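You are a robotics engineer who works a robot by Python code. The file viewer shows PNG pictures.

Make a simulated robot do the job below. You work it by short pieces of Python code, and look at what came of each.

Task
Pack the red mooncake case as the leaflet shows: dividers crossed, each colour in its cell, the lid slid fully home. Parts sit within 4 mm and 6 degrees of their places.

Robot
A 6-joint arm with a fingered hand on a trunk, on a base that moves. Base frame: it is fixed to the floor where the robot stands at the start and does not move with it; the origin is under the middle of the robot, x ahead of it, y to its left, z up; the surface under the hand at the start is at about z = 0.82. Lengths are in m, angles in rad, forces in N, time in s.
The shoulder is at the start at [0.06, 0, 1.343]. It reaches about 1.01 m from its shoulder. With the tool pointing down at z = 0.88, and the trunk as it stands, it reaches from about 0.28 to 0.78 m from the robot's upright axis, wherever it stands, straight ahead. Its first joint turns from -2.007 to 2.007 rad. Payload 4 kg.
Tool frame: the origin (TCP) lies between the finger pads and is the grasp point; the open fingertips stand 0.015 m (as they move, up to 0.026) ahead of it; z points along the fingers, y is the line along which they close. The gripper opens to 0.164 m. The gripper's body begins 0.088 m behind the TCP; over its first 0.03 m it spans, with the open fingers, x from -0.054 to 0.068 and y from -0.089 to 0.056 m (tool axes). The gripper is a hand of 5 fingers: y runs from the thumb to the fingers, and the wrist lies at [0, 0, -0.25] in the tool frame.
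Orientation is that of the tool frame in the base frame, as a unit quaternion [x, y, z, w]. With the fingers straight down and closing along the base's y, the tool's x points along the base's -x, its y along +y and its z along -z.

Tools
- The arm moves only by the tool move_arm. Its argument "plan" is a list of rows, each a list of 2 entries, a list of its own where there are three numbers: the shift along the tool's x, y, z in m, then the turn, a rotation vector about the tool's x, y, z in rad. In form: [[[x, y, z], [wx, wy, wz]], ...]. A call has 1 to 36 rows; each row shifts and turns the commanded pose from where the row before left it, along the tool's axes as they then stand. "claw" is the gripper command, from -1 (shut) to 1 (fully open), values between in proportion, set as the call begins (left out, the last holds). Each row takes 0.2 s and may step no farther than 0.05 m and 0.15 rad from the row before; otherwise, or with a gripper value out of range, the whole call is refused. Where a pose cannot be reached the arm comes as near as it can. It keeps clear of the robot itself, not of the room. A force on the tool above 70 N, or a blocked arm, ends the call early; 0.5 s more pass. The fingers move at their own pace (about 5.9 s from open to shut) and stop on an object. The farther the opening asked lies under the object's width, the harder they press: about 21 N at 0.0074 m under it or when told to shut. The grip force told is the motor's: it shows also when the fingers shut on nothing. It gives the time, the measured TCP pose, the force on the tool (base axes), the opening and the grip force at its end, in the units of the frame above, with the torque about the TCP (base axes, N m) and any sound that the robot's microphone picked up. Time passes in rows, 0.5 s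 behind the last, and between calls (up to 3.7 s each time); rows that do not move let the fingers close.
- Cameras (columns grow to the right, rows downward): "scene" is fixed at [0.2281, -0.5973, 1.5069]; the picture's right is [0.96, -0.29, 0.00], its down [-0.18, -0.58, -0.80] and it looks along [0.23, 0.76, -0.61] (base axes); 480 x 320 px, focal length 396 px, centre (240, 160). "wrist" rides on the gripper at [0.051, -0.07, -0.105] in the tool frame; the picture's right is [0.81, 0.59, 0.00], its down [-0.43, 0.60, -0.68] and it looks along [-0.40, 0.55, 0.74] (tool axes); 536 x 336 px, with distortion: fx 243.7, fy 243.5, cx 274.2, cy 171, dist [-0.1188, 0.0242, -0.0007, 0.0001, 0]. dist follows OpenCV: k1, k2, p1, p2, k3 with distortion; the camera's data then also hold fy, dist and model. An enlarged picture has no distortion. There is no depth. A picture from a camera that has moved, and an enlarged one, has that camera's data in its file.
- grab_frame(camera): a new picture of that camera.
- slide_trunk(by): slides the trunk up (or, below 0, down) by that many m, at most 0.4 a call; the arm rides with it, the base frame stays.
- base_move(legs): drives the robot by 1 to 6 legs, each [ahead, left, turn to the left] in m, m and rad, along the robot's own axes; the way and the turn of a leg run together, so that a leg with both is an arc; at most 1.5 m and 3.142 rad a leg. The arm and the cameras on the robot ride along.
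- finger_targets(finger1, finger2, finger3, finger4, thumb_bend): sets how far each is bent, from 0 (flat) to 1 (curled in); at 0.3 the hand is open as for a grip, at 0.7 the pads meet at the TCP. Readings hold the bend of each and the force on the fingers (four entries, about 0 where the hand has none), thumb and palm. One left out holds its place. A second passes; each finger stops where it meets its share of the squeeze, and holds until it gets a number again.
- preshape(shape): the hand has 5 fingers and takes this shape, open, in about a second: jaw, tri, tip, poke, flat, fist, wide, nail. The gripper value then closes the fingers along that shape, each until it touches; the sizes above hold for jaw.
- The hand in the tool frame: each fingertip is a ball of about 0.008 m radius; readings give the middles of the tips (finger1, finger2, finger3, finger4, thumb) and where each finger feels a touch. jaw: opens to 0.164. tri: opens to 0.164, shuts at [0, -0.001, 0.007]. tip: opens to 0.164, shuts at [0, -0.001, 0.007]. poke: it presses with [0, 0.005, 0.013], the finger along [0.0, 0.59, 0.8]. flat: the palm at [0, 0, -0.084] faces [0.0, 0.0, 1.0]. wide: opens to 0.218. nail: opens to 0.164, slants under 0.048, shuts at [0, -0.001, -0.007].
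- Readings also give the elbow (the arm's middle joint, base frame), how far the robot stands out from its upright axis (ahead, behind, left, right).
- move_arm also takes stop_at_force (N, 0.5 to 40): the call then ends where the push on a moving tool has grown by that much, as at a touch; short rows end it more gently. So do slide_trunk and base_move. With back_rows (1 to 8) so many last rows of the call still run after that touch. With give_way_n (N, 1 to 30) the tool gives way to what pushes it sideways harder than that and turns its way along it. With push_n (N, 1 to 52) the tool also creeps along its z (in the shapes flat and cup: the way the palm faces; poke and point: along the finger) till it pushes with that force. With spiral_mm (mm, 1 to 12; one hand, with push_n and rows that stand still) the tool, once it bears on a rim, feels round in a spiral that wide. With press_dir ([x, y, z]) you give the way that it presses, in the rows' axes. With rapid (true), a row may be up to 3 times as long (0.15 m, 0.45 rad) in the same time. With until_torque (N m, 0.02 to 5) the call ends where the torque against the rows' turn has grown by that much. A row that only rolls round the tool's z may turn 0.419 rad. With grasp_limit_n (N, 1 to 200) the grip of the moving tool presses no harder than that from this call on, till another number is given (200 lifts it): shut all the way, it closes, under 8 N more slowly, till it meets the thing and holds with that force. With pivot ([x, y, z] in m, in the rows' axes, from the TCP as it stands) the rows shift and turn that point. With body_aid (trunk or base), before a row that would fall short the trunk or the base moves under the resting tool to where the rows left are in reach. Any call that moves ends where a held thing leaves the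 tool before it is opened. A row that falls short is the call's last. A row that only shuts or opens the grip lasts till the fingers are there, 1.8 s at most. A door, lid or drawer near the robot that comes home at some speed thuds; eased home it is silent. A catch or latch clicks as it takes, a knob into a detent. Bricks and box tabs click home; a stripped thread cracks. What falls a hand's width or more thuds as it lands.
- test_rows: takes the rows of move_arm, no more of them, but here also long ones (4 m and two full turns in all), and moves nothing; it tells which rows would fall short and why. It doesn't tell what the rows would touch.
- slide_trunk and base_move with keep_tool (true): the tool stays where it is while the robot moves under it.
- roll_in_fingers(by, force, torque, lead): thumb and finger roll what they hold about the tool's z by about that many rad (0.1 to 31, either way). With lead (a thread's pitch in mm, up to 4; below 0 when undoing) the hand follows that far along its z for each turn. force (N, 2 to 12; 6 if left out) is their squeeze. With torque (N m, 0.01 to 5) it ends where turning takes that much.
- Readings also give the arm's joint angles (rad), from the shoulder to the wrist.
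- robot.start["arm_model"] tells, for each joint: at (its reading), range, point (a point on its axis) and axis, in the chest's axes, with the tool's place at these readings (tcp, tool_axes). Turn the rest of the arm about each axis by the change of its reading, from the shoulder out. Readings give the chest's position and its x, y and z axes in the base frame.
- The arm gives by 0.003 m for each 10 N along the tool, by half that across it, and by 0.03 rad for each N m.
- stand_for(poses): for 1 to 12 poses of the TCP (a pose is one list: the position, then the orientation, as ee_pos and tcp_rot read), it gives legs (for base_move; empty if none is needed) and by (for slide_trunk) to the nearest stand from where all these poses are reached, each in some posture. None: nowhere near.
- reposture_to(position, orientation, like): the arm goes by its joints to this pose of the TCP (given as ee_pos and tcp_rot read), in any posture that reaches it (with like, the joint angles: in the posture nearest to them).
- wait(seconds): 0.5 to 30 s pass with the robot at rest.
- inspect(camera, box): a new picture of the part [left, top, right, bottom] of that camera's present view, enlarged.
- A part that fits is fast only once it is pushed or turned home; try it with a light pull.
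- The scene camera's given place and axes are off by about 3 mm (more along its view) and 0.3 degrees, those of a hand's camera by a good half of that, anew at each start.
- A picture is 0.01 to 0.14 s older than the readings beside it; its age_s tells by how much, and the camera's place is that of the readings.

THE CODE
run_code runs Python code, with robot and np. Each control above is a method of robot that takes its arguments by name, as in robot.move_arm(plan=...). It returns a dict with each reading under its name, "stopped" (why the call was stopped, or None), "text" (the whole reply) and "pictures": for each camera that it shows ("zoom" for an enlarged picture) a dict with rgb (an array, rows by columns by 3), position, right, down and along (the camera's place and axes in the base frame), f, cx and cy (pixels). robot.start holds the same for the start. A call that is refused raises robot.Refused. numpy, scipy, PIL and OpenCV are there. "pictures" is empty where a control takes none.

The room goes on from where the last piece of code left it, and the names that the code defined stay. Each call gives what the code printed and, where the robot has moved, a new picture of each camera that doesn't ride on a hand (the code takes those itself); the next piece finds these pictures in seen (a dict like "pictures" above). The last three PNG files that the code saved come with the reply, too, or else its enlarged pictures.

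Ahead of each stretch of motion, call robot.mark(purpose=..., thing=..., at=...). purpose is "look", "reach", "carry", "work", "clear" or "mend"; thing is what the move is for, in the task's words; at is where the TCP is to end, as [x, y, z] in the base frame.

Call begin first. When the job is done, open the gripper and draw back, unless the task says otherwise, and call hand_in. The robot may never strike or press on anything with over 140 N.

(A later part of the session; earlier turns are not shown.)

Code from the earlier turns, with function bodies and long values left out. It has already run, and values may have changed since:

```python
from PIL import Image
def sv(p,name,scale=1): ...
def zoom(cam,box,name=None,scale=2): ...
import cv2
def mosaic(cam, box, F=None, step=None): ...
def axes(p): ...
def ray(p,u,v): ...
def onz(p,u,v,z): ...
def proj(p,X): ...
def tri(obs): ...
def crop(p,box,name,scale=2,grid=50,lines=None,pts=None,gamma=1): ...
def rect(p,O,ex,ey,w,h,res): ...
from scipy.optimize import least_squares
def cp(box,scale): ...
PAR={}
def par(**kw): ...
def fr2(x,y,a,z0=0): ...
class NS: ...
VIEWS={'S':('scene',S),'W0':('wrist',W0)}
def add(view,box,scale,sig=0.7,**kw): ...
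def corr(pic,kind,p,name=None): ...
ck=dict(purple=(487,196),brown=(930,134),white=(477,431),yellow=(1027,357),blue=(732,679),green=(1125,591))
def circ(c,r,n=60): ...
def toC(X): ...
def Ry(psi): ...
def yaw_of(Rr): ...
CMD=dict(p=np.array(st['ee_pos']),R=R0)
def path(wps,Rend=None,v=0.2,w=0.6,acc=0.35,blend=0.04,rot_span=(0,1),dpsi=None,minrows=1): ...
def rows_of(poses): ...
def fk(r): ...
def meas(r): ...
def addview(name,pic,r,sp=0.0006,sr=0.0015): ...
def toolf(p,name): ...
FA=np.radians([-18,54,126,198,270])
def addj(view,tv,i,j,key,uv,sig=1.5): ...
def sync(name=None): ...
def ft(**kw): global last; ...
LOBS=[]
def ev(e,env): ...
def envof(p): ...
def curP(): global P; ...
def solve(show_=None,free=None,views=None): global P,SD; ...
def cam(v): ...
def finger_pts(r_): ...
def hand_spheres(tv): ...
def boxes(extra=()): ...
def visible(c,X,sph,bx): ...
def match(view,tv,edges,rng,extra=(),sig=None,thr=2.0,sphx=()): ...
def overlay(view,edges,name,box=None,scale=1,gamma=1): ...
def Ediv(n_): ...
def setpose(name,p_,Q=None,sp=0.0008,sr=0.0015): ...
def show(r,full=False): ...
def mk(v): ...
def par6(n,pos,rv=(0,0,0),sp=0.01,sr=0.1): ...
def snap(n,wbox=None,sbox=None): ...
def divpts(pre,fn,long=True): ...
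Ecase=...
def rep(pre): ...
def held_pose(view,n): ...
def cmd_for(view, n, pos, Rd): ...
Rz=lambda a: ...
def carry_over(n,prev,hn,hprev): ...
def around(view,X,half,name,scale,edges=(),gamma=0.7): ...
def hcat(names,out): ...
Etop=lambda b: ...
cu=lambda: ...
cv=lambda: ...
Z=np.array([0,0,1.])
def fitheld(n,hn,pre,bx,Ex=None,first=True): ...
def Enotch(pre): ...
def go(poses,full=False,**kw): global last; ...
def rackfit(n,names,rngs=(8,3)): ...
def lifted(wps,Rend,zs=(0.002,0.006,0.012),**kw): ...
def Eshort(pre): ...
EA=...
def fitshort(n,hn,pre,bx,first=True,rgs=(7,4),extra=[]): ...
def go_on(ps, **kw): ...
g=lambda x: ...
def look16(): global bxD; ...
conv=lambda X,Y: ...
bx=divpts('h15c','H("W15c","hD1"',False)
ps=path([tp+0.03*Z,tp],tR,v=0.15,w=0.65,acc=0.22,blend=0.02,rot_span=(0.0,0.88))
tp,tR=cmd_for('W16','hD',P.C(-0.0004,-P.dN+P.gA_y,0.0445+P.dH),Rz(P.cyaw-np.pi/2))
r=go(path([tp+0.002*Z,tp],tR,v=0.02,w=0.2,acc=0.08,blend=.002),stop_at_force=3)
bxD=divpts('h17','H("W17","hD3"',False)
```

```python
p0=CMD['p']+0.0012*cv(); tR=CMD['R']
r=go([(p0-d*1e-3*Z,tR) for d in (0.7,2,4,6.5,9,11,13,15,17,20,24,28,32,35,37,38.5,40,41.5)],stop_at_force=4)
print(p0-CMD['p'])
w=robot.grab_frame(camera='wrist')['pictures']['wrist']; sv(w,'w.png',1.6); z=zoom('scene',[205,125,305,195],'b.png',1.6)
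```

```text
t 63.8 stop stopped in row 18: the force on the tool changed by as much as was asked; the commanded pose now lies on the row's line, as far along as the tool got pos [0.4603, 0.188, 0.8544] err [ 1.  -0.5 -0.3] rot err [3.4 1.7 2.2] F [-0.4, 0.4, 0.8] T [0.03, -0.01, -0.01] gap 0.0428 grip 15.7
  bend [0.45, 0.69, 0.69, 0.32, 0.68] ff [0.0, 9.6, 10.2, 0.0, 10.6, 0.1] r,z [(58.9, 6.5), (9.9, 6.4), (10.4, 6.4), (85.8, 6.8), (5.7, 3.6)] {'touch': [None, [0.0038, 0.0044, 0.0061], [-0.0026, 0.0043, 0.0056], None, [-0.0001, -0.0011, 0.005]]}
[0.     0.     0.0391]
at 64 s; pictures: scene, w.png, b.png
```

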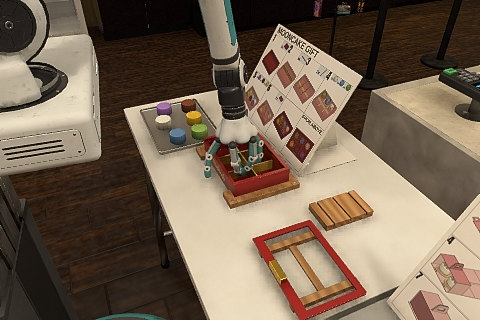

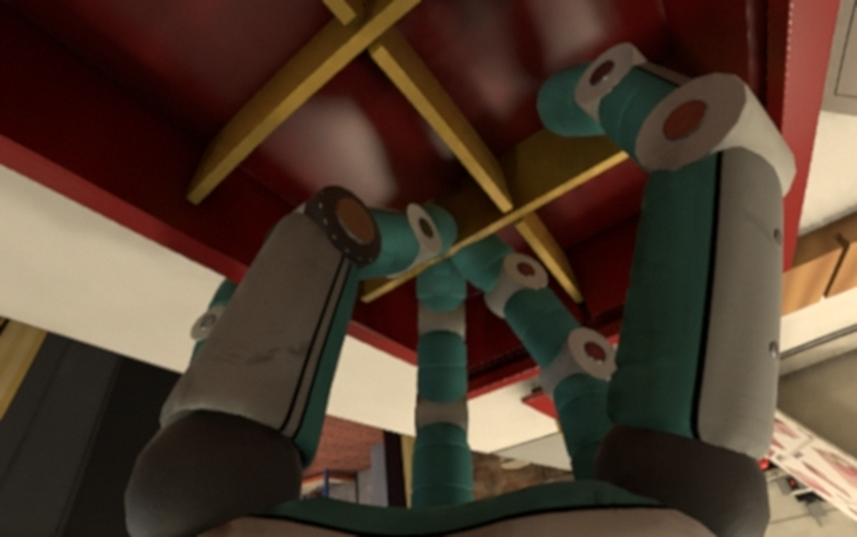

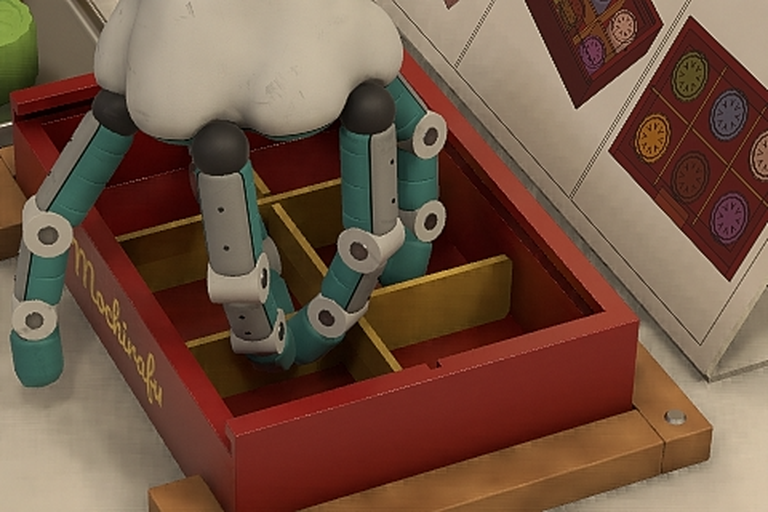

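```python
def findcake(view,tv,c0,span=0.008,name=None,Rc=None,occl=()):
    # circle fit of the top face in the plane through c0
    c=cam(view); res=0.0002; half=0.036; c0=np.array(c0,float)
    ex_,ey_=(cu(),cv()) if Rc is None else (Rc.apply([1,0,0]),Rc.apply([0,1,0]))
    O=c0+half*ey_+half*ex_; im=rect(c,O,-ey_,-ex_,2*half,2*half,res); N=im.shape[0]
    uu,vv=np.meshgrid(np.arange(0,N,4)*res,np.arange(0,N,4)*res); X=(O-uu[...,None]*ey_-vv[...,None]*ex_).reshape(-1,3)
    s1,s2=hand_spheres(tv); sph=[(q,0.0105) for q,_ in s1]+(s2 if VIEWS[view][0]=='scene' else [])
    vis=cv2.resize(visible(c,X+0.0005*Z,sph,boxes(occl)).reshape(uu.shape).astype(np.float32),(N,N))*cv2.erode((im.sum(2)>3).astype(np.float32),np.ones((9,9)))
    f=cv2.GaussianBlur(np.log(im.astype(np.float32)+25),(0,0),1.6); gx=cv2.Sobel(f,cv2.CV_32F,1,0); gy=cv2.Sobel(f,cv2.CV_32F,0,1)
    a=np.linspace(0,2*np.pi,192,endpoint=False); ca,sa=np.cos(a),np.sin(a)
    def prof(cx,cy,rs):
        x=(cx+rs[None,:]*ca[:,None]).astype(np.float32); y=(cy+rs[None,:]*sa[:,None]).astype(np.float32)
        g=cv2.remap(gx,x,y,1)*ca[:,None,None]+cv2.remap(gy,x,y,1)*sa[:,None,None]
        return np.linalg.norm(g,axis=2),cv2.remap(vis,x,y,1)
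    best=None; k=int(span/res); rs=np.arange(RT-0.0006,RT+0.00061,0.0003)/res
    for dx in range(-k,k+1,2):
        for dy in range(-k,k+1,2):
            g,v=prof(N/2+dx,N/2+dy,rs); s=(np.minimum(g,0.5).max(1)*v.min(1)).sum()
            if best is None or s>best[0]: best=(s,N/2+dx,N/2+dy)
    cx,cy=best[1:]; 
    for it in range(3):
        rs=np.arange(RT-0.0013,RT+0.0013,0.00005)/res; g,v=prof(cx,cy,rs); j=g.argmax(1); ok=(v.min(1)>.9)&(j>0)&(j<len(rs)-1)&(g.max(1)>0.08); rr=rs[j]
        so=least_squares(lambda p:np.r_[(p[0]*ca+p[1]*sa+p[2]-rr)[ok],(p[2]-RT/res)*2],[0,0,RT/res],loss='soft_l1',f_scale=2); pts=np.c_[cx+rr*ca,cy+rr*sa][ok]; cx+=so.x[0]; cy+=so.x[1]
    if name:
        o=im.copy()
        for q in pts: cv2.circle(o,(int(round(q[0])),int(round(q[1]))),0,(0,0,255),-1)
        cv2.circle(o,(int(round(cx)),int(round(cy))),2,(255,0,0),-1); Image.fromarray((255*(o/255.)**.8).astype(np.uint8)).save(name)
    return O-cx*res*ey_-cy*res*ex_,so.x[2]*res,int(ok.sum())
RT=0.0235; f=cp([100,480],3); ZT=0.030
CAKE={}
for k,v in ck.items():
    c_,r_,n_=findcake('S','W0',onz(cam('S'),*f(*v),P.zt+ZT),0.003,'/tmp/%s.bmp'%k); CAKE[k]=c_; print(k,c_,toC(c_),round(r_*1000,2),n_)
hcat(['/tmp/%s.bmp'%k for k in ck],'c1.png')
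def sd_box(X,lo,hi):
    q=np.maximum(np.array(lo)-X,X-np.array(hi)); return np.linalg.norm(np.maximum(q,0),axis=-1)+np.minimum(q.max(-1),0)
def sd_cyl(X,c,r=0.0255):
    q=np.stack([np.linalg.norm(X[...,:2]-c[:2],axis=-1)-r,X[...,2]-c[2]],-1); return np.linalg.norm(np.maximum(q,0),axis=-1)+np.minimum(q.max(-1),0)
def sd_all(X,cakes):
    p=P; o={}
    o['wall']=np.min([sd_box(X,*b) for b in [((-p.cD,p.cL-p.cw,0),(p.cD,p.cL,p.cH)),((-p.cD,-p.cL,0),(p.cD,-p.cL+p.cw,p.cH)),((p.cD-p.cw,-p.cL,0),(p.cD,p.cL,p.cH)),((-p.cD,-p.cL,0),(-p.cD+p.cw,p.cL,p.cfw))]],0)
    h=p.cf+p.dH
    o['div']=np.min([sd_box(X,*b) for b in [((-p.dT,-.105,0),(p.dT,.105,h))]+[((-.067,s*p.dN-p.dT,0),(.067,s*p.dN+p.dT,h)) for s in (1,-1)]],0)
    Y=np.stack([(X[...,0]-0.110)*0.881-X[...,2]*0.473,X[...,1],(X[...,0]-0.110)*0.473+X[...,2]*0.881],-1)
    o['leaf']=sd_box(Y,(0,-.103,0),(.01,.312,.31))
    o['cake']=np.min([sd_cyl(X,c) for c in cakes]+[X[...,2]-0.0],0)
    return o
def hand_pts(p_,Q,radii):
    out=[]
    for i,r_ in enumerate(radii):
        J=finger_pts(r_); q=np.array([a+(b-a)*s for a,b in zip(J[:-1],J[1:]) for s in np.linspace(0,1,12)])
        out.append((p_+Q.apply(np.c_[q[:,0]*np.cos(FA[i]),q[:,0]*np.sin(FA[i]),q[:,1]]),np.r_[[.0095]*24,np.linspace(.0088,.008,12)]))
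    out.append((p_+Q.apply([[.051,-.07,-.105],[.078,-.107,-.155],[0,0,-.11]]),np.array([.02,.025,.06])))
    return out
def clear(p_,Q,radii,cakes):
    res=[]
    for X,rad in hand_pts(p_,Q,radii):
        o=sd_all(toC(X),cakes); res.append({k:float((v-rad).min()) for k,v in o.items()})
    return res
def fmt(cl): return ' | '.join('%s %.1f'%min(((k,v*1000) for k,v in c.items()),key=lambda t:t[1])+(' w%.1f'%(c['wall']*1000) if c['wall']<.008 else '') for c in cl)
CX=(P.cD-P.cw+P.dT)/2; CY=(P.cL-P.cw+P.dN+P.dT)/2; print(CX,CY)
CELL=dict(green=(CX,CY),blue=(CX,0),white=(CX,-CY),yellow=(-CX,CY),brown=(-CX,0),purple=(-CX,-CY))
def pinch(gap,beta,Rb=0.0325):
    # returns finger radius and cake centre in the tool frame
    r_=Rb*np.cos(beta)/np.cos(np.radians(18)); off=r_*np.sin(np.radians(18))-Rb*np.sin(beta)
    return r_,off*np.array([np.cos(FA[gap]),np.sin(FA[gap]),0])
def psi_for(gap,ang): return P.cyaw+np.radians(ang)-np.pi+FA[gap]
for k,gap,ang in [('white',0,135),('blue',0,135),('blue',0,180),('yellow',3,315),('yellow',3,305),('brown',3,315)]:
  for beta in (0,5,8,11):
    r_,off=pinch(gap,np.radians(beta)); Q=Ry(psi_for(gap,ang)); rad=[0.075]*5; rad[(gap+1)%5]=rad[gap-1]=r_+0.0015; rad[gap]=0.067
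    for drop in np.arange(0,0.03,0.0005):
        p_=P.C(*CELL[k],P.cf+0.028+drop)-Q.apply(off+[0,0,0.003]); cl=clear(p_,Q,rad,[])
        if min(min(cl[i].values()) for i in ((gap+1)%5,(gap-1)%5))>0: break
    print(k,ang,beta,round(drop*1000,1),fmt(cl))
```

```text
purple [0.3136 0.5865 0.8522] [-0.1242  0.3795  0.03  ] 23.34 190
brown [0.3961 0.5856 0.8522] [-0.0425  0.3687  0.03  ] 23.34 183
white [0.3    0.5043 0.8522] [-0.1477  0.2996  0.03  ] 23.53 189
yellow [0.3974 0.5004 0.8522] [-0.0515  0.2839  0.03  ] 23.49 192
blue [0.3298 0.4124 0.8522] [-0.1294  0.2048  0.03  ] 23.41 192
green [0.398  0.4196 0.8522] [-0.0608  0.2036  0.03  ] 23.44 192
0.03464884587192334 0.0691438606664303
white 135 0 22.0 div 10.4 | wall 0.2 w0.2 | leaf 11.0 | wall 31.8 | wall 0.1 w0.1 | wall 56.4
white 135 5 14.0 div 3.5 | wall 0.1 w0.1 | leaf 9.0 | wall 29.7 | wall 0.0 w0.0 | wall 49.1
white 135 8 10.0 div 1.2 | div 0.3 w0.3 | leaf 8.2 | wall 28.5 | wall 0.2 w0.2 | wall 45.5
white 135 11 10.5 div 2.5 | div 0.1 w1.8 | leaf 9.6 | wall 27.2 | div 0.1 w1.7 | wall 46.4
blue 135 0 21.5 div 9.9 | wall 0.1 w0.1 | leaf 10.8 | wall 5.7 w5.7 | div 11.6 | wall 55.9
blue 135 5 14.0 div 3.5 | wall 0.1 w0.1 | leaf 9.0 | wall 7.2 w7.2 | div 4.1 | wall 49.1
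blue 135 8 10.0 div 1.2 | div 0.3 w0.3 | leaf 8.2 | wall 8.2 | div 0.4 | wall 45.6
blue 135 11 10.5 div 2.5 | div 0.0 w1.8 | leaf 9.6 | wall 9.5 | div 0.1 | wall 46.4
blue 180 0 12.0 div 13.8 | div 0.0 | leaf 15.4 | leaf 15.4 | div 0.0 | wall 46.0
blue 180 5 12.0 div 16.5 | div 0.0 | leaf 17.9 | leaf 17.9 | div 0.0 | wall 46.6
blue 180 8 12.0 div 18.1 | div 0.0 | wall 16.8 | wall 16.8 | div 0.0 | wall 47.0
blue 180 11 12.0 div 19.8 | div 0.0 | wall 15.0 | wall 15.0 | div 0.0 | wall 47.5
yellow 315 0 22.0 wall 32.6 | wall 31.8 | wall 0.1 w0.1 | div 10.4 | wall 4.7 w4.7 | wall 56.4
yellow 315 5 14.0 wall 29.7 | wall 29.7 | wall 0.0 w0.0 | div 3.5 | wall 3.3 w3.3 | wall 49.1
yellow 315 8 10.0 wall 28.4 | wall 28.5 | wall 0.2 w0.2 | div 1.2 | div 0.3 w3.5 | wall 45.5
yellow 315 11 10.5 wall 27.2 | wall 27.2 | div 0.1 w1.7 | div 2.5 | div 0.1 w5.0 | wall 46.4
yellow 305 0 19.5 wall 27.1 | wall 33.9 | wall 4.6 w4.6 | div 7.5 | wall 0.2 w0.2 | wall 53.7
yellow 305 5 17.0 wall 25.6 | wall 31.5 | div 5.5 w6.5 | div 5.0 | wall 0.1 w0.1 | wall 51.8
yellow 305 8 13.5 wall 24.5 | wall 30.1 | div 1.9 w7.3 | div 1.5 | wall 0.0 w0.0 | wall 48.7
yellow 305 11 12.0 wall 23.5 | wall 28.6 | div 0.2 | div 0.0 | wall 0.6 w0.6 | wall 47.7
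brown 315 0 9.5 cake 31.3 | wall 5.7 w5.7 | div 2.4 | div -1.4 | wall 0.1 w0.1 | wall 55.9
brown 315 5 8.5 wall 29.7 | wall 7.6 w7.6 | div 0.2 | div -0.7 | div 0.1 w1.8 | wall 55.4
brown 315 8 10.0 wall 28.4 | wall 8.9 | div 0.4 | div 1.2 | div 0.3 w3.5 | wall 57.2
brown 315 11 10.5 wall 27.2 | wall 10.2 | div 0.1 | div 2.5 | div 0.0 w5.0 | wall 58.0
at 64 s; pictures: none, as the robot has not moved
```

```python
BETA=np.radians(10)
PLAN=[('white',0,135),('blue',0,180),('green',0,225),('purple',3,45),('brown',3,0),('yellow',3,-45)]
left=list(CAKE)
for k,gap,ang in PLAN:
    left.remove(k); r_,off=pinch(gap,BETA); pp=psi_for(gap,ang); pp=(pp+np.pi)%(2*np.pi)-np.pi
    print(k,'place psi',round(np.degrees(pp)))
    for rg in (0.048,0.067):
        out=[]
        for psi in range(-190,135,10):
            Q=Ry(np.radians(psi)); rad=[0.075]*5; rad[(gap+1)%5]=rad[gap-1]=0.041; rad[gap]=rg
            cl=clear(CAKE[k]-Q.apply(off+[0,0,0.003]),Q,rad,[toC(CAKE[j]) for j in left]); m=min(min(c.values()) for c in cl)
            if m>0.003: out.append('%d:%.0f'%(psi,m*1000))
        print('  ',rg,' '.join(out))
hcat(['/tmp/%s.bmp'%k for k in ['white','blue','green']],'c1.png')
```

```text
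white place psi -56
   0.048 -190:6 -180:9 -170:14 -160:18 -150:9 -100:7 -90:13 -80:6 -30:7 -20:11 -10:7 60:11 70:4 130:13
   0.067 -180:9 -170:14 -160:18 -150:9 -90:6 -80:6 -30:7 -20:11 -10:7 60:11 70:4 130:13
blue place psi -11
   0.048 -160:5 -150:9 -80:7 50:4 120:4 130:9
   0.067 -160:3 -150:9 -80:7 50:4 120:4 130:10
green place psi 34
   0.048 -190:4 -180:4 -170:7 -160:12 -150:5 -90:5 -80:3 -50:4 -40:5 -30:4 -20:5 -10:9 0:14 10:6 70:10
   0.067 -190:4 -180:4 -170:7 -160:12 -150:5 -80:3 -50:4 -40:5 -30:4 -20:5 -10:9 0:14 10:6 70:10
purple place psi 70
   0.048 -170:4 -160:10 -100:6 -90:16 -80:10 -70:6 -60:5 -50:6 -40:10 -30:16 -20:18 -10:12 0:6 30:4 40:9 50:16 60:18 70:13 80:8 90:5 100:5 110:8 120:7 130:11
   0.067 -170:4 -160:10 -100:6 -90:16 -80:10 -70:6 -60:5 -50:6 -40:10 -30:16 -20:17 -10:5 50:11 60:18 70:13 80:8 90:5 100:5 110:8 120:7 130:11
brown place psi 25
   0.048 -190:5 -180:18 -170:13 -160:9 -150:7 -140:8 -130:12 -120:17 -110:18 -100:16 -90:10 -80:6 -70:4 -60:6 -50:11 -40:17 -30:18 -20:16 -10:11 0:8 10:8 20:10 30:14 40:16 110:13
   0.067 -190:5 -180:18 -170:13 -160:9 -150:7 -140:8 -130:12 -120:17 -110:18 -100:9 -40:11 -30:18 -20:16 -10:11 0:8 10:8 20:10 30:14 40:16 110:13
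yellow place psi -20
   0.048 -190:18 -180:18 -170:18 -160:18 -150:18 -140:18 -130:18 -120:18 -110:18 -100:18 -90:18 -80:18 -70:18 -60:18 -50:18 -40:18 -30:18 -20:18 -10:18 0:18 10:18 20:18 30:18 40:18 50:18 60:18 70:18 80:18 90:18 100:18 110:18 120:18 130:18
   0.067 -190:18 -180:18 -170:18 -160:18 -150:18 -140:18 -130:18 -120:18 -110:18 -100:18 -90:18 -80:18 -70:18 -60:18 -50:18 -40:18 -30:18 -20:18 -10:18 0:18 10:18 20:18 30:18 40:18 50:18 60:18 70:18 80:18 90:18 100:18 110:18 120:18 130:18
at 64 s; pictures: c1.png
```

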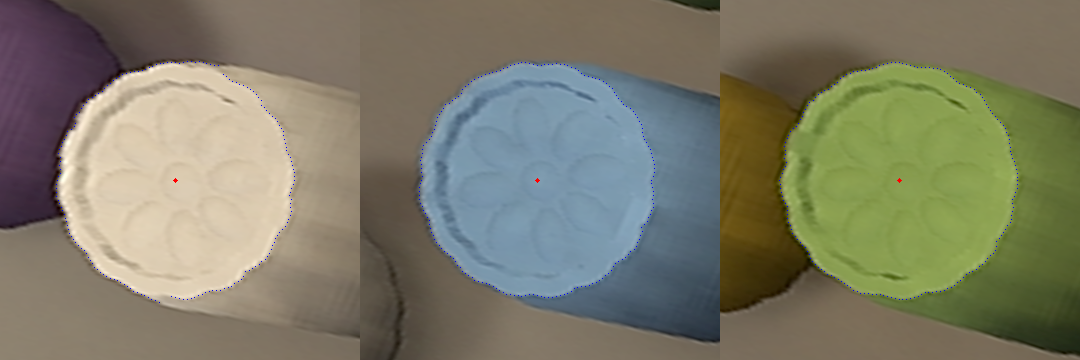

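```python
import itertools
def fclear(i,r_,p_,Q,cakes):
    J=finger_pts(r_); q=np.array([a+(b-a)*s for a,b in zip(J[:-1],J[1:]) for s in np.linspace(0,1,12)])
    X=p_+Q.apply(np.c_[q[:,0]*np.cos(FA[i]),q[:,0]*np.sin(FA[i]),q[:,1]]); rad=np.r_[[.0095]*24,np.linspace(.0088,.008,12)]
    o=sd_all(toC(X),cakes); return {k:float((v-rad).min()) for k,v in o.items()}
def plan_cake(k,gap,ang,left,placed,turn=0):
    r_,off=pinch(gap,BETA); Q=Ry(psi_for(gap,ang)); Qp=Rz(np.radians(turn))*Q
    pk=CAKE[k]-Qp.apply(off+[0,0,0.003]); pl=P.C(*CELL[k],P.cf+0.028+0.012)-Q.apply(off+[0,0,0.003])
    c1=[toC(CAKE[j]) for j in left]; rad=[0]*5; ms=[0]*5
    for i in range(5):
        if i in ((gap+1)%5,(gap-1)%5):
            rad[i]=0.040; ms[i]=min(min(fclear(i,0.040,pk,Qp,c1).values()),fclear(i,r_+0.0015,pl,Q,[])['wall']+0.004)
        else:
            rs=np.arange(0.046 if i==gap else 0.040,0.091,0.002); m=[]
            for x in rs:
                a=fclear(i,x,pl,Q,[]); m.append(min(min(fclear(i,x,pk,Qp,c1).values()),a['wall'],a['leaf'],0.010)-0.01*abs(x-0.056))
            rad[i]=float(rs[np.argmax(m)]); ms[i]=max(m)
    return min(ms),rad,ms
for order in (['white','blue','green'],['blue','green','white'],['green','blue','white']):
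    left=list(CAKE); print(order)
    for k in order+(['purple','brown','yellow'] if order[0]=='white' else []):
        left.remove(k); gap=0 if CELL[k][0]>0 else 3; a0=dict((a,c) for a,b,c in PLAN)[k]
        res=[(plan_cake(k,gap,a0+d,left,[]),a0+d) for d in (range(-40,41,8) if CELL[k][1]==0 else [0])]
        print(' ',k,' '.join('%d:%.1f'%(a,m[0]*1000) for m,a in res),np.round(max(res)[0][1:],3).tolist())
```

```text
['white', 'blue', 'green']
  white 135:3.2 [[0.056, 0.04, 0.052, 0.052, 0.04], [0.01, 0.006, 0.004, 0.003, 0.006]]
  blue 140:-8.1 148:-8.5 156:-4.7 164:0.9 172:6.5 180:7.7 188:3.7 196:-0.7 204:-6.1 212:-8.9 220:-7.5 [[0.056, 0.04, 0.066, 0.076, 0.04], [0.01, 0.018, 0.008, 0.01, 0.018]]
  green 225:-3.1 [[0.056, 0.04, 0.044, 0.058, 0.04], [0.01, 0.006, -0.003, 0.01, 0.006]]
  purple 45:5.7 [[0.058, 0.058, 0.04, 0.056, 0.04], [0.01, 0.01, 0.009, 0.01, 0.006]]
  brown -40:9.9 -32:5.2 -24:-0.2 -16:8.4 -8:9.7 0:9.9 8:9.8 16:9.5 24:-0.2 32:5.2 40:5.6 [[0.058, 0.044, 0.04, 0.056, 0.04], [0.01, 0.01, 0.018, 0.01, 0.012]]
  yellow -45:5.7 [[0.058, 0.058, 0.04, 0.056, 0.04], [0.01, 0.01, 0.006, 0.01, 0.009]]
['blue', 'green', 'white']
  blue 140:-8.1 148:-8.5 156:-4.7 164:0.9 172:6.5 180:7.7 188:3.7 196:-0.7 204:-6.1 212:-8.9 220:-7.5 [[0.056, 0.04, 0.066, 0.076, 0.04], [0.01, 0.018, 0.008, 0.01, 0.018]]
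  green 225:-3.1 [[0.056, 0.04, 0.044, 0.058, 0.04], [0.01, 0.006, -0.003, 0.01, 0.006]]
  white 135:4.2 [[0.056, 0.04, 0.052, 0.058, 0.04], [0.01, 0.006, 0.004, 0.01, 0.006]]
['green', 'blue', 'white']
  green 225:-3.1 [[0.056, 0.04, 0.044, 0.058, 0.04], [0.01, 0.006, -0.003, 0.01, 0.006]]
  blue 140:8.8 148:2.5 156:-2.3 164:8.0 172:9.8 180:8.2 188:3.7 196:-0.7 204:-3.5 212:2.5 220:8.8 [[0.056, 0.04, 0.064, 0.078, 0.04], [0.01, 0.018, 0.01, 0.01, 0.018]]
  white 135:4.2 [[0.056, 0.04, 0.052, 0.058, 0.04], [0.01, 0.006, 0.004, 0.01, 0.006]]
at 64 s; pictures: none, as the robot has not moved
```

```python
RADF=[0.056,0.041,0.066,0.076,0.041]; bend=lambda r_:float(0.3+(0.09-r_)/0.205)
FN=['finger1','finger2','finger3','finger4','thumb_bend']
rp,offF=pinch(0,BETA); QF=Ry(psi_for(0,180)); left=list(CAKE)
for k,ang in [('white',135),('blue',180),('green',225)]:
    left.remove(k); print(k,'pick',fmt(clear(CAKE[k]-QF.apply(offF+[0,0,0.003]),QF,RADF,[toC(CAKE[j]) for j in left])))
    Q=Ry(psi_for(0,ang)); rad=list(RADF); rad[1]=rad[4]=rp+0.0015; print('   place',fmt(clear(P.C(*CELL[k],P.cf+0.028+0.012)-Q.apply(offF+[0,0,0.003]),Q,rad,[])))
p0=CMD['p'].copy()
robot.mark(purpose='clear',thing='short divider',at=(p0+0.06*Z).tolist())
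ft(finger2=0.645,finger3=0.645,thumb_bend=0.63)
g=CAKE['white']-QF.apply(offF+[0,0,0.003])
robot.mark(purpose='reach',thing='white mooncake',at=g.tolist())
dpsi=(psi_for(0,180)-yaw_of(CMD['R']))%(2*np.pi); print(dpsi)
ps=path([p0+0.075*Z,g+0.07*Z,g+0.03*Z],QF,v=0.17,w=0.72,acc=0.25,blend=[0.02,0.02],rot_span=(0.11,0.97),dpsi=dpsi); print(len(ps))
rad=[np.hypot(*t[:2]) for t in last['fingertips']]
mins=[min(min(c.values()) for c in clear(q,Q,rad,[toC(c) for c in CAKE.values()])) for q,Q in ps]; print(np.round(np.array(mins)*1000))
assert min(mins)>0.003
r=go(ps,grasp_limit_n=12)
r=ft(**{n_:bend(x) for n_,x in zip(FN,RADF)})
snap('20',[150,30,400,190],None)
sv(robot.grab_frame(camera='wrist')['pictures']['wrist'],'w.png',1.6); z=zoom('scene',[195,120,305,200],'b.png',1.6)
```

```text
white pick cake 18.0 | cake 15.7 | cake 18.0 | cake 8.0 | cake 18.0 | cake 66.4
   place div 0.0 | div 1.5 w1.7 | leaf 17.7 | wall 28.6 | div 1.5 w1.7 | wall 47.7
blue pick cake 18.0 | cake 18.0 | cake 7.8 | cake 10.1 | cake 18.0 | cake 59.3
   place div 9.0 | div 0.0 | wall 8.3 | wall 16.4 | div 0.0 | wall 47.3
green pick cake 18.0 | cake 8.2 | cake 18.0 | cake 18.0 | cake 18.0 | cake 65.6
   place div 0.0 | div 1.5 w1.7 | wall 18.8 | leaf 9.0 | div 1.5 w1.7 | wall 47.7
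t 64.7 stop None pos [0.4603, 0.1879, 0.8541] err [ 1.  -0.6 -0.6] rot err [3.4 1.7 2.2] F [0.06, -0.06, 0.37] T [0.03, -0.01, -0.01] gap 0.0417 grip 0.2
  bend [0.45, 0.64, 0.64, 0.32, 0.63] ff [0.0, 0.0, 0.1, 0.1, 0.0, 0.0] r,z [(58.9, 6.5), (20.7, 7.1), (19.8, 7.2), (85.8, 6.8), (21.9, 6.4)] {}
2.82684115388969
27
[ 6. 10. 28. 50. 50. 46. 42. 32. 30. 33. 33. 35. 39. 40. 45. 51. 49. 44. 43. 47. 56. 57. 58. 55. 37. 23. 18.]
t 71.1 stop None pos [0.3048, 0.5036, 0.8871] err [ 0.1 -1.2  1.9] rot err [4.2 1.6 1.7] F [0.2, 0.8, -0.7] T [-0.02, -0.04, 0.04] gap 0.0417 grip 0.0
  bend [0.45, 0.64, 0.64, 0.32, 0.63] ff [0.0, 0.0, 0.0, 0.1, 0.0, 0.1] r,z [(58.9, 6.5), (20.7, 7.1), (19.8, 7.2), (85.8, 6.8), (21.9, 6.4)] {}
t 72.4 stop None pos [0.3048, 0.5035, 0.887] err [ 0.1 -1.3  1.8] rot err [4.2 1.6 1.7] F [-0.01, 0.22, 0.08] T [0.0, -0.02, 0.04] gap 0.0448 grip 0.0
  bend [0.46, 0.59, 0.56, 0.36, 0.53] ff [0.1, 0.0, 0.0, 0.0, 0.0, 0.1] r,z [(57.5, 5.3), (31.5, 5.9), (35.7, 7.7), (77.4, 6.8), (41.7, 5.1)] {}
at 72 s; pictures: scene, w.png, b.png
```

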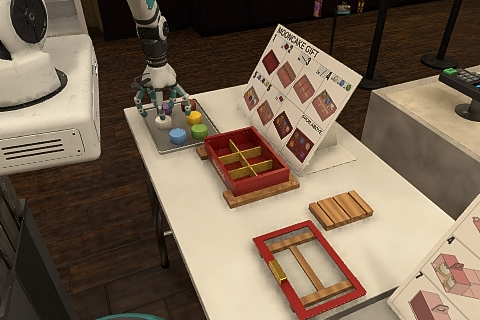

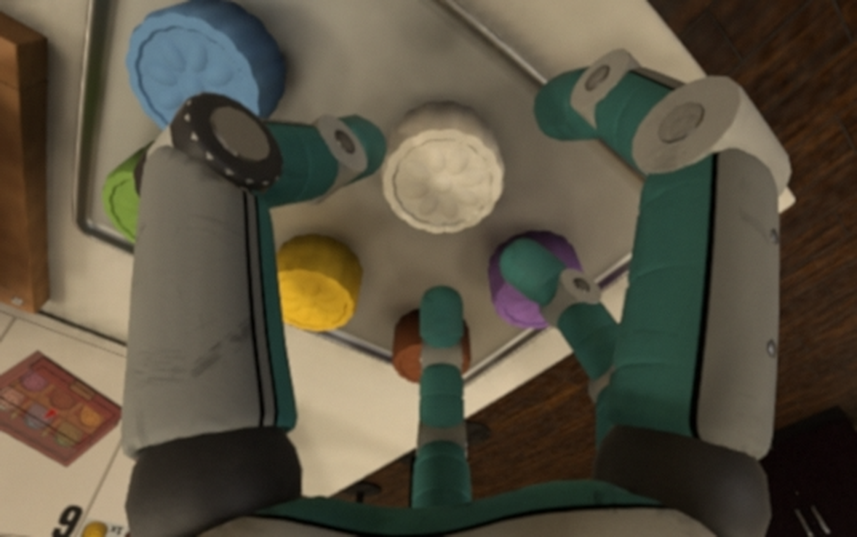

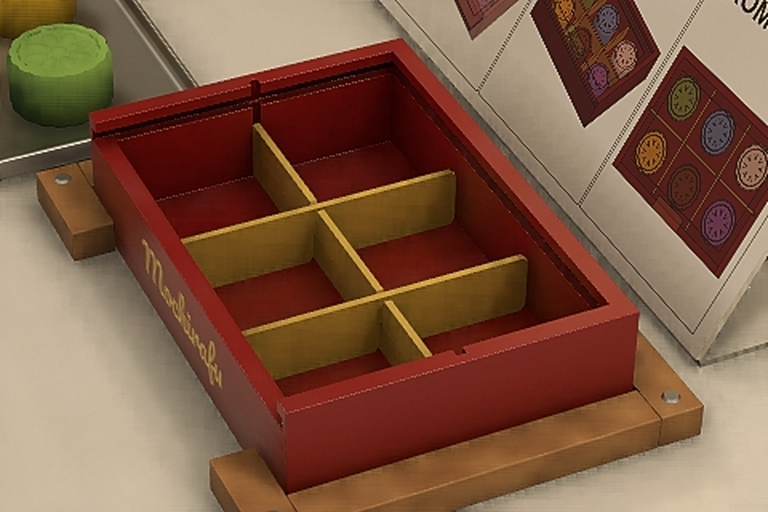

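```python
def cake_stereo(k,wv,sv_='S',stv='W0',c0=None,span=0.007):
    c0=CAKE[k] if c0 is None else c0
    a,ra,na=findcake(wv,wv,c0,span,'/tmp/a.bmp'); b,rb,nb=findcake(sv_,stv,c0,0.003,'/tmp/b.bmp')
    X,e=tri([(cam(wv),*proj(cam(wv),a)),(cam(sv_),*proj(cam(sv_),b))])
    print(k,'wrist-scene mm',np.round((a-b)*1000,1),'r',round(ra*1000,2),round(rb*1000,2),na,nb,'stereo',X,'h',round((X[2]-P.zt)*1000,1),'miss',round(e[0]*2000,1))
    return a,b,X
for k in ['blue','yellow','white']: a,b,X=cake_stereo(k,'W20')
hcat(['/tmp/a.bmp','/tmp/b.bmp'],'c1.png')
z=zoom('wrist',[150,30,430,230]); z.update({k:cam('W20')[k] for k in ['position','right','down','along']})
o,M=toolf(P,'W20'); crop(z,[0,0,536,332],'c2.png',2,grid=0,pts=[o+M@[x*np.cos(FA[i]),x*np.sin(FA[i]),.007] for i,x in enumerate(RADF)])
```

```text
blue wrist-scene mm [ 0.1 -3.   0. ] r 23.5 23.41 22 192 stereo [0.3293 0.4099 0.8537] h 31.5 miss 0.6
yellow wrist-scene mm [ 0.4 -2.7  0. ] r 23.48 23.49 48 192 stereo [0.3968 0.4974 0.8536] h 31.4 miss 0.7
white wrist-scene mm [ 0.1 -2.6  0. ] r 23.51 23.53 166 190 stereo [0.2996 0.501  0.854 ] h 31.8 miss 0.4
at 72 s; pictures: c1.png, c2.png
```

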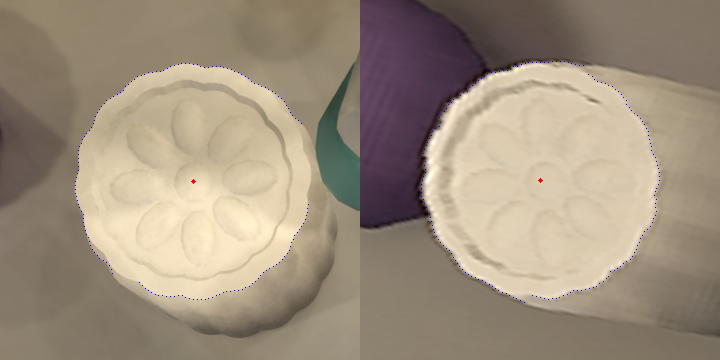

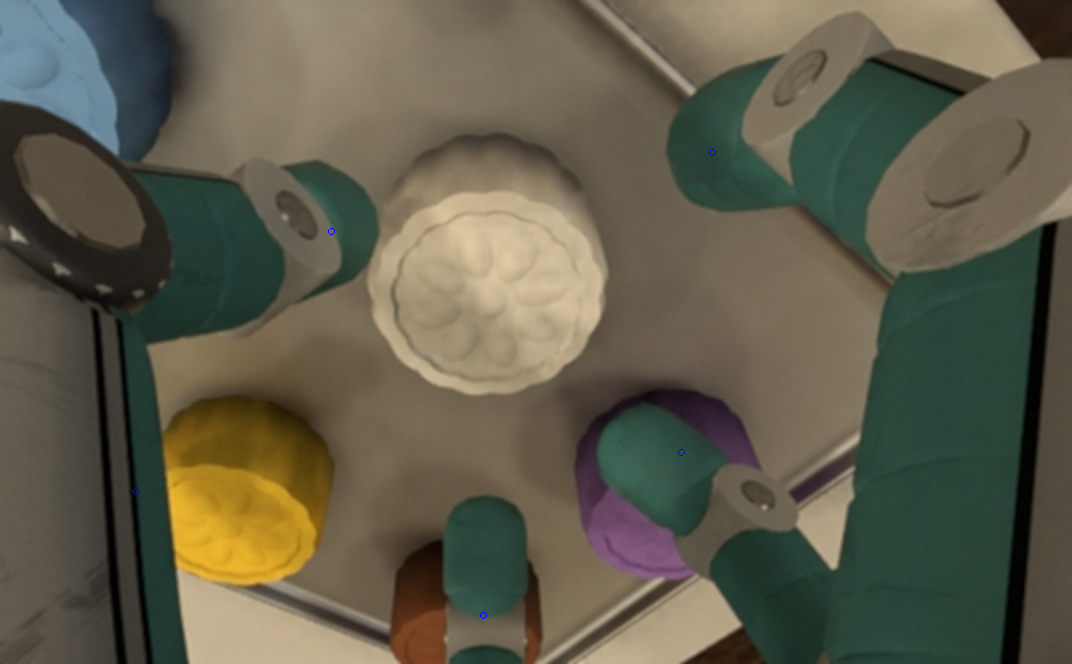

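```python
ZT=0.0316
for k in CAKE: CAKE[k]=onz(cam('S'),*proj(cam('S'),CAKE[k]),P.zt+ZT)
CAKE['white']=onz(cam('W20'),*proj(cam('W20'),a),P.zt+ZT)
Qp=Rz(np.radians(4))*QF; DG=0.0045
g=CAKE['white']-Qp.apply(offF+[0,0,0.007-DG]); print(fmt(clear(g,Qp,RADF,[toC(CAKE[j]) for j in CAKE if j!='white'])))
r=go(path([g+0.018*Z],Qp,v=0.04,acc=0.08))
radii=lambda:[float(np.hypot(*t[:2])) for t in last['fingertips']]
if radii()[1]>0.039 and radii()[2]>0.045:
    r=go(path([g],v=0.04,acc=0.08),stop_at_force=4)
    z=zoom('wrist',[150,30,430,230],'a.png',1.6)
```

```text
cake 19.1 | cake 18.7 | cake 15.3 | cake 3.0 | cake 19.1 | cake 66.0
t 73.7 stop None pos [0.305, 0.5022, 0.8739] err [ 0.9  0.3 -0.4] rot err [-3.7  4.2  0.2] F [-0.6, -0.6, -0.9] T [0.01, -0.02, 0.01] gap 0.0448 grip 0.1
  bend [0.46, 0.53, 0.45, 0.36, 0.53] ff [0.0, 0.1, 0.1, 0.0, 0.0, 0.0] r,z [(57.5, 5.3), (41.3, 7.4), (59.7, 7.9), (77.4, 6.8), (41.7, 5.1)] {}
t 75.0 stop None pos [0.3043, 0.5024, 0.8569] err [0.2 0.5 0.6] rot err [-1.8  4.1  0.2] F [0.8, -0.5, -0.6] T [0.02, -0.02, 0.01] gap 0.0448 grip 0.0
  bend [0.46, 0.53, 0.41, 0.36, 0.53] ff [0.0, 0.2, 0.0, 0.0, 0.1, 0.0] r,z [(57.5, 5.3), (41.3, 7.4), (67.0, 6.9), (77.4, 6.8), (41.7, 5.1)] {}
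at 75 s; pictures: scene, a.png
```

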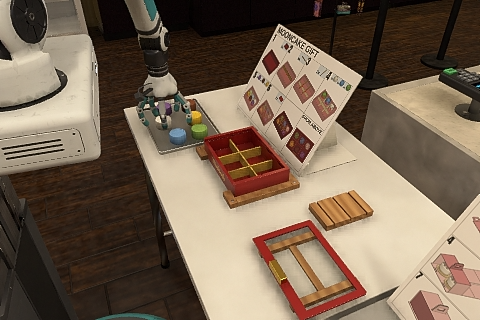

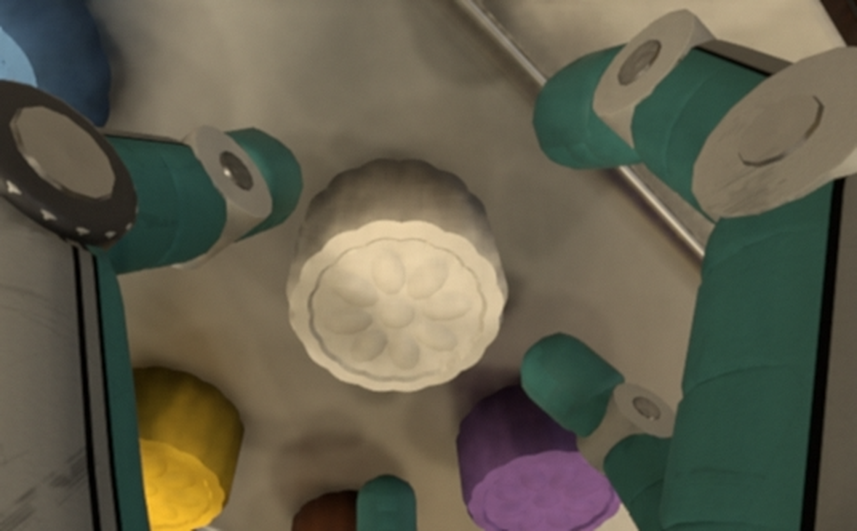

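```python
def cake_in_tool(n,guess,span=0.005,name='/tmp/a.bmp'):
    W='W'+n; curP(); o,M=toolf(P,W); c0=o+M@np.array(guess); cpos=cam(W)['position']
    for it in range(2):
        a,ra,na=findcake(W,W,c0,span if it==0 else 0.001,name); c0=cpos+(a-cpos)*(0.02345/ra)
    t=M.T@(c0-o); e1=np.array([np.cos(FA[GAP]),np.sin(FA[GAP]),0]); e2=np.cross([0,0,1],e1)
    print('cake in tool',np.round(t*1000,1),'along gap %.1f across %.1f'%(t@e1*1000,t@e2*1000),'r',round(ra*1000,2),na,'case',np.round(toC(c0)*1000,1)); return t
GAP=0
snap('21',[190,70,370,200],None); t=cake_in_tool('21',offF+[0,0,.0025])
assert np.linalg.norm((t-offF)[:2])<0.002
r=ft(finger2=0.62,thumb_bend=0.62)
z=zoom('wrist',[150,30,430,230],'a.png',1.6); z=zoom('scene',[125,85,205,138],'b.png',1.6)
```

```text
cake in tool [ 4.2 -2.2  3.3] along gap 4.6 across -0.8 r 23.43 182 case [-148.5  295.7   30.8]
t 76.4 stop None pos [0.3044, 0.502, 0.8568] err [0.3 0.1 0.5] rot err [-1.6  6.1  0.2] F [0.15, -0.27, 0.3] T [0.04, 0.04, 0.01] gap 0.0399 grip 5.8
  bend [0.46, 0.55, 0.41, 0.36, 0.62] ff [0.0, 5.3, 0.0, 0.0, 6.0, 0.0] r,z [(57.5, 5.3), (36.8, 9.3), (67.0, 6.9), (77.4, 6.8), (24.4, 5.8)] {'touch': [None, [0.0172, 0.0254, 0.0095], None, None, [0.0012, -0.0179, 0.0066]]}
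at 76 s; pictures: scene, a.png, b.png
```

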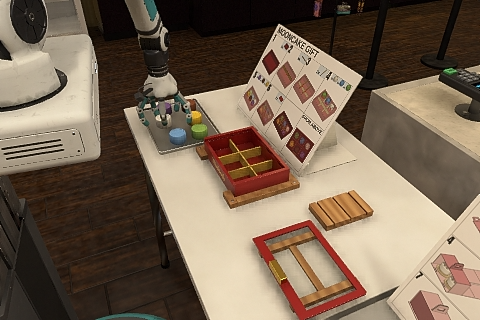

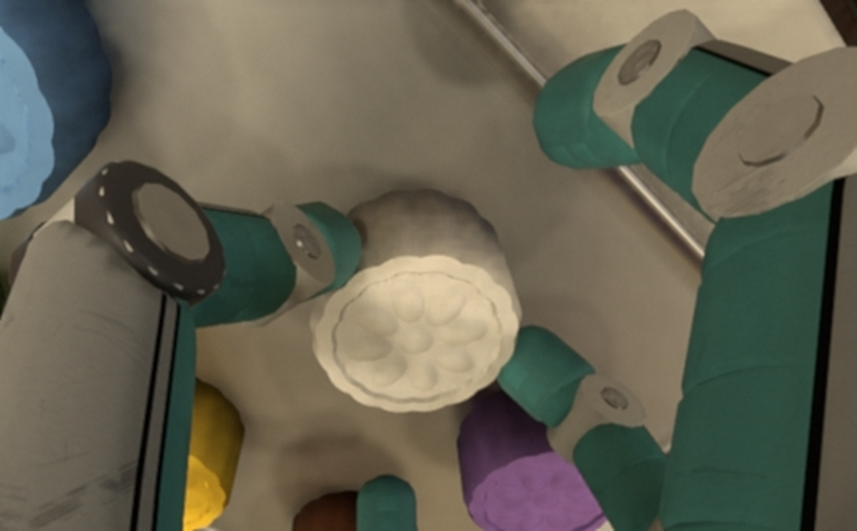

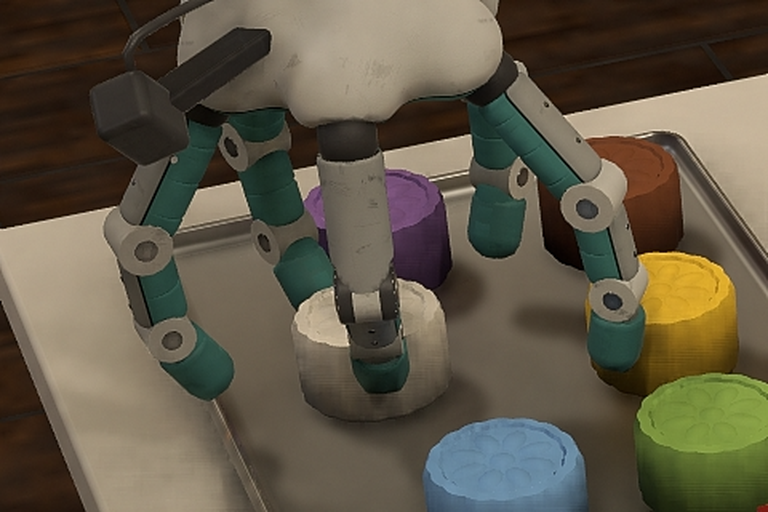

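```python
snap('22',[190,70,370,200],[125,85,205,138]); t=cake_in_tool('22',[0.005,0.005,0.003],0.007)
def chord(t,i,j):
    T=np.array(last['fingertips']); a,b=T[i,:2]-t[:2],T[j,:2]-t[:2]
    print('ball dist',np.linalg.norm(a),np.linalg.norm(b),'angles',np.degrees(np.arctan2(a[1],a[0])),np.degrees(np.arctan2(b[1],b[0])),'beta',90-np.degrees(np.arccos(a@b/np.linalg.norm(a)/np.linalg.norm(b)))/2)
chord(t,1,4); print(last['fingertips'])
o,M=toolf(P,'W22'); c_=o+M@t
q=proj(cam('S22'),c_); crop(cam('S22'),[q[0]-70,q[1]-50,q[0]+70,q[1]+90],'/tmp/b.bmp',4,grid=0,lines=[circ(c_,0.0235),circ(c_-0.028*Z,0.0235)])
q=proj(cam('W22'),c_); crop(cam('W22'),[q[0]-450,q[1]-500,q[0]+550,q[1]+400],'/tmp/c.bmp',0.6,grid=0,lines=[circ(c_,0.0235),circ(c_-0.028*Z,0.0235)],pts=[o+M@x for x in last['fingertips']])
hcat(['/tmp/a.bmp','/tmp/b.bmp','/tmp/c.bmp'],'c1.png')
```

```text
cake in tool [3.  6.6 3.7] along gap 0.8 across 7.2 r 23.42 139 case [-145.2  303.8   30.4]
ball dist 0.029735675074975976 0.031066745476231714 angles 54.606603381487844 -94.7590596288512 beta 15.317168494830483
[[0.0548, -0.0173, 0.0053], [0.0202, 0.0308, 0.0093], [-0.0388, 0.0546, 0.0069], [-0.0736, -0.0238, 0.0068], [0.0004, -0.0244, 0.0058]]
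at 76 s; pictures: c1.png
```

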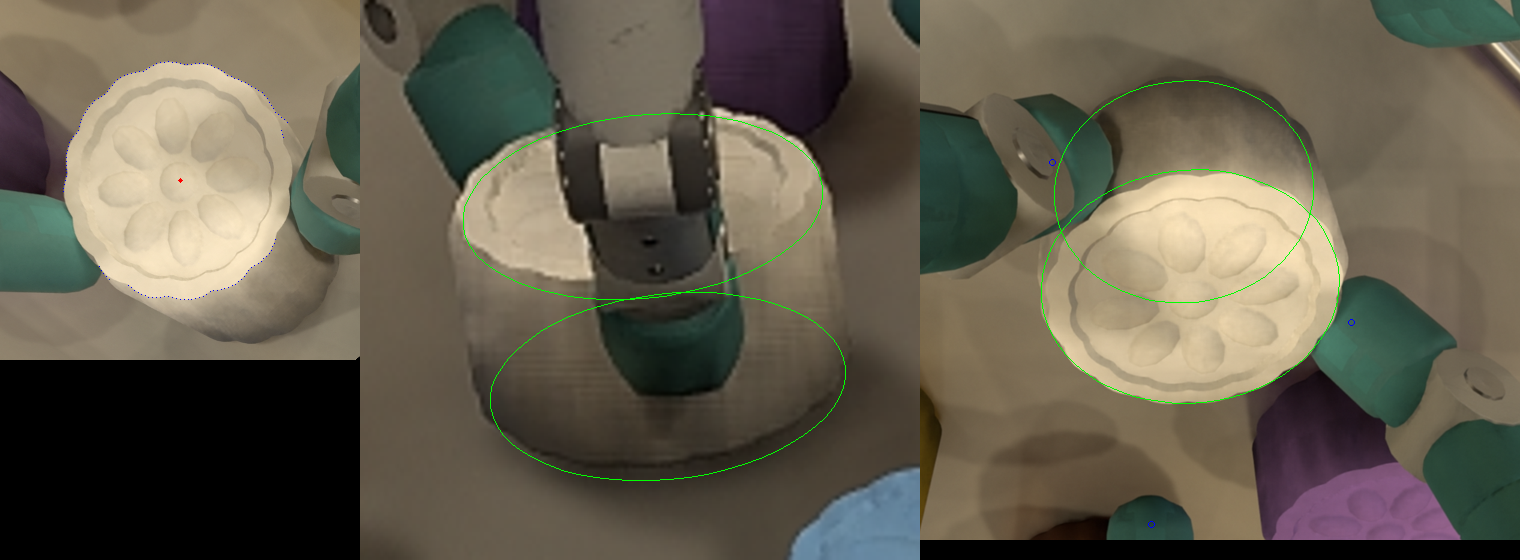

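```python
tW=t.copy(); Q=Ry(psi_for(0,135))
def cell_tcp(k,Q,t,top): return P.C(*CELL[k],top)-Q.apply(t)
hov=cell_tcp('white',Q,tW,0.059)
rad=radii(); rad[1]+=0.002; rad[4]+=0.002
print(fmt(clear(hov,Q,rad,[]))); print(fmt(clear(cell_tcp('white',Q,tW,0.045),Q,rad,[])))
p0=CMD['p'].copy()
robot.mark(purpose='carry',thing='white mooncake',at=cell_tcp('white',Q,tW,0.045).tolist())
up=p0+0.073*Z
ps=lifted([up,np.r_[hov[:2],up[2]],hov],Q,zs=(0.002,0.006),v=0.15,acc=0.22,blend=[0.035,0.018],rot_span=(0.1,0.85))
mins=[min(min(c.values()) for c in clear(q,Q_,rad,[toC(c) for k,c in CAKE.items() if k!='white'])) for q,Q_ in ps]; print(len(ps),np.round(np.array(mins)*1000))
r=go_on(ps)
snap('23',[40,0,500,230],[205,115,305,195]); t=cake_in_tool('23',tW,0.005); chord(t,1,4)
overlay('W23',Ecase+EA,'c1.png',scale=0.4,gamma=.8); overlay('S23',[],'c2.png',box=[100,0,560,400],scale=2,gamma=.8)
```

```text
div 14.0 | wall 11.4 | wall 11.8 | wall 32.3 | wall 7.0 w7.0 | wall 60.6
div -0.0 | div 0.9 w7.5 | wall 11.8 | wall 32.2 | div 1.4 w3.3 | wall 47.1
23 [ 3.  3.  4. 13. 31. 56. 60. 60. 56. 40. 37. 37. 37. 37. 38. 41. 37. 37. 38. 32. 15.  8.  7.]
t 81.4 stop None pos [0.5253, 0.1555, 0.8841] err [ 3.1  1.1 -0.8] rot err [-3.5  1.9  5.4] F [0.0, 0.2, -0.6] T [0.0, 0.02, 0.0] gap 0.0399 grip 5.0
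  bend [0.46, 0.54, 0.41, 0.36, 0.62] ff [0.1, 4.9, 0.0, 0.1, 4.8, 0.0] r,z [(57.5, 5.3), (39.2, 9.5), (67.0, 6.9), (77.4, 6.8), (20.9, 4.4)] {'touch': [None, [0.0181, 0.0286, 0.0087], None, None, [0.0008, -0.0151, 0.0063]]}
cake in tool [ 3.9 11.2  3.6] along gap 0.2 across 11.9 r 23.47 116 case [ 38.3 -66.2  59.1]
ball dist 0.027747814300884063 0.032352372958480494 angles 53.4075194258915 -96.85054316656318 beta 14.870968703772647
at 81 s; pictures: scene, c1.png, c2.png
```

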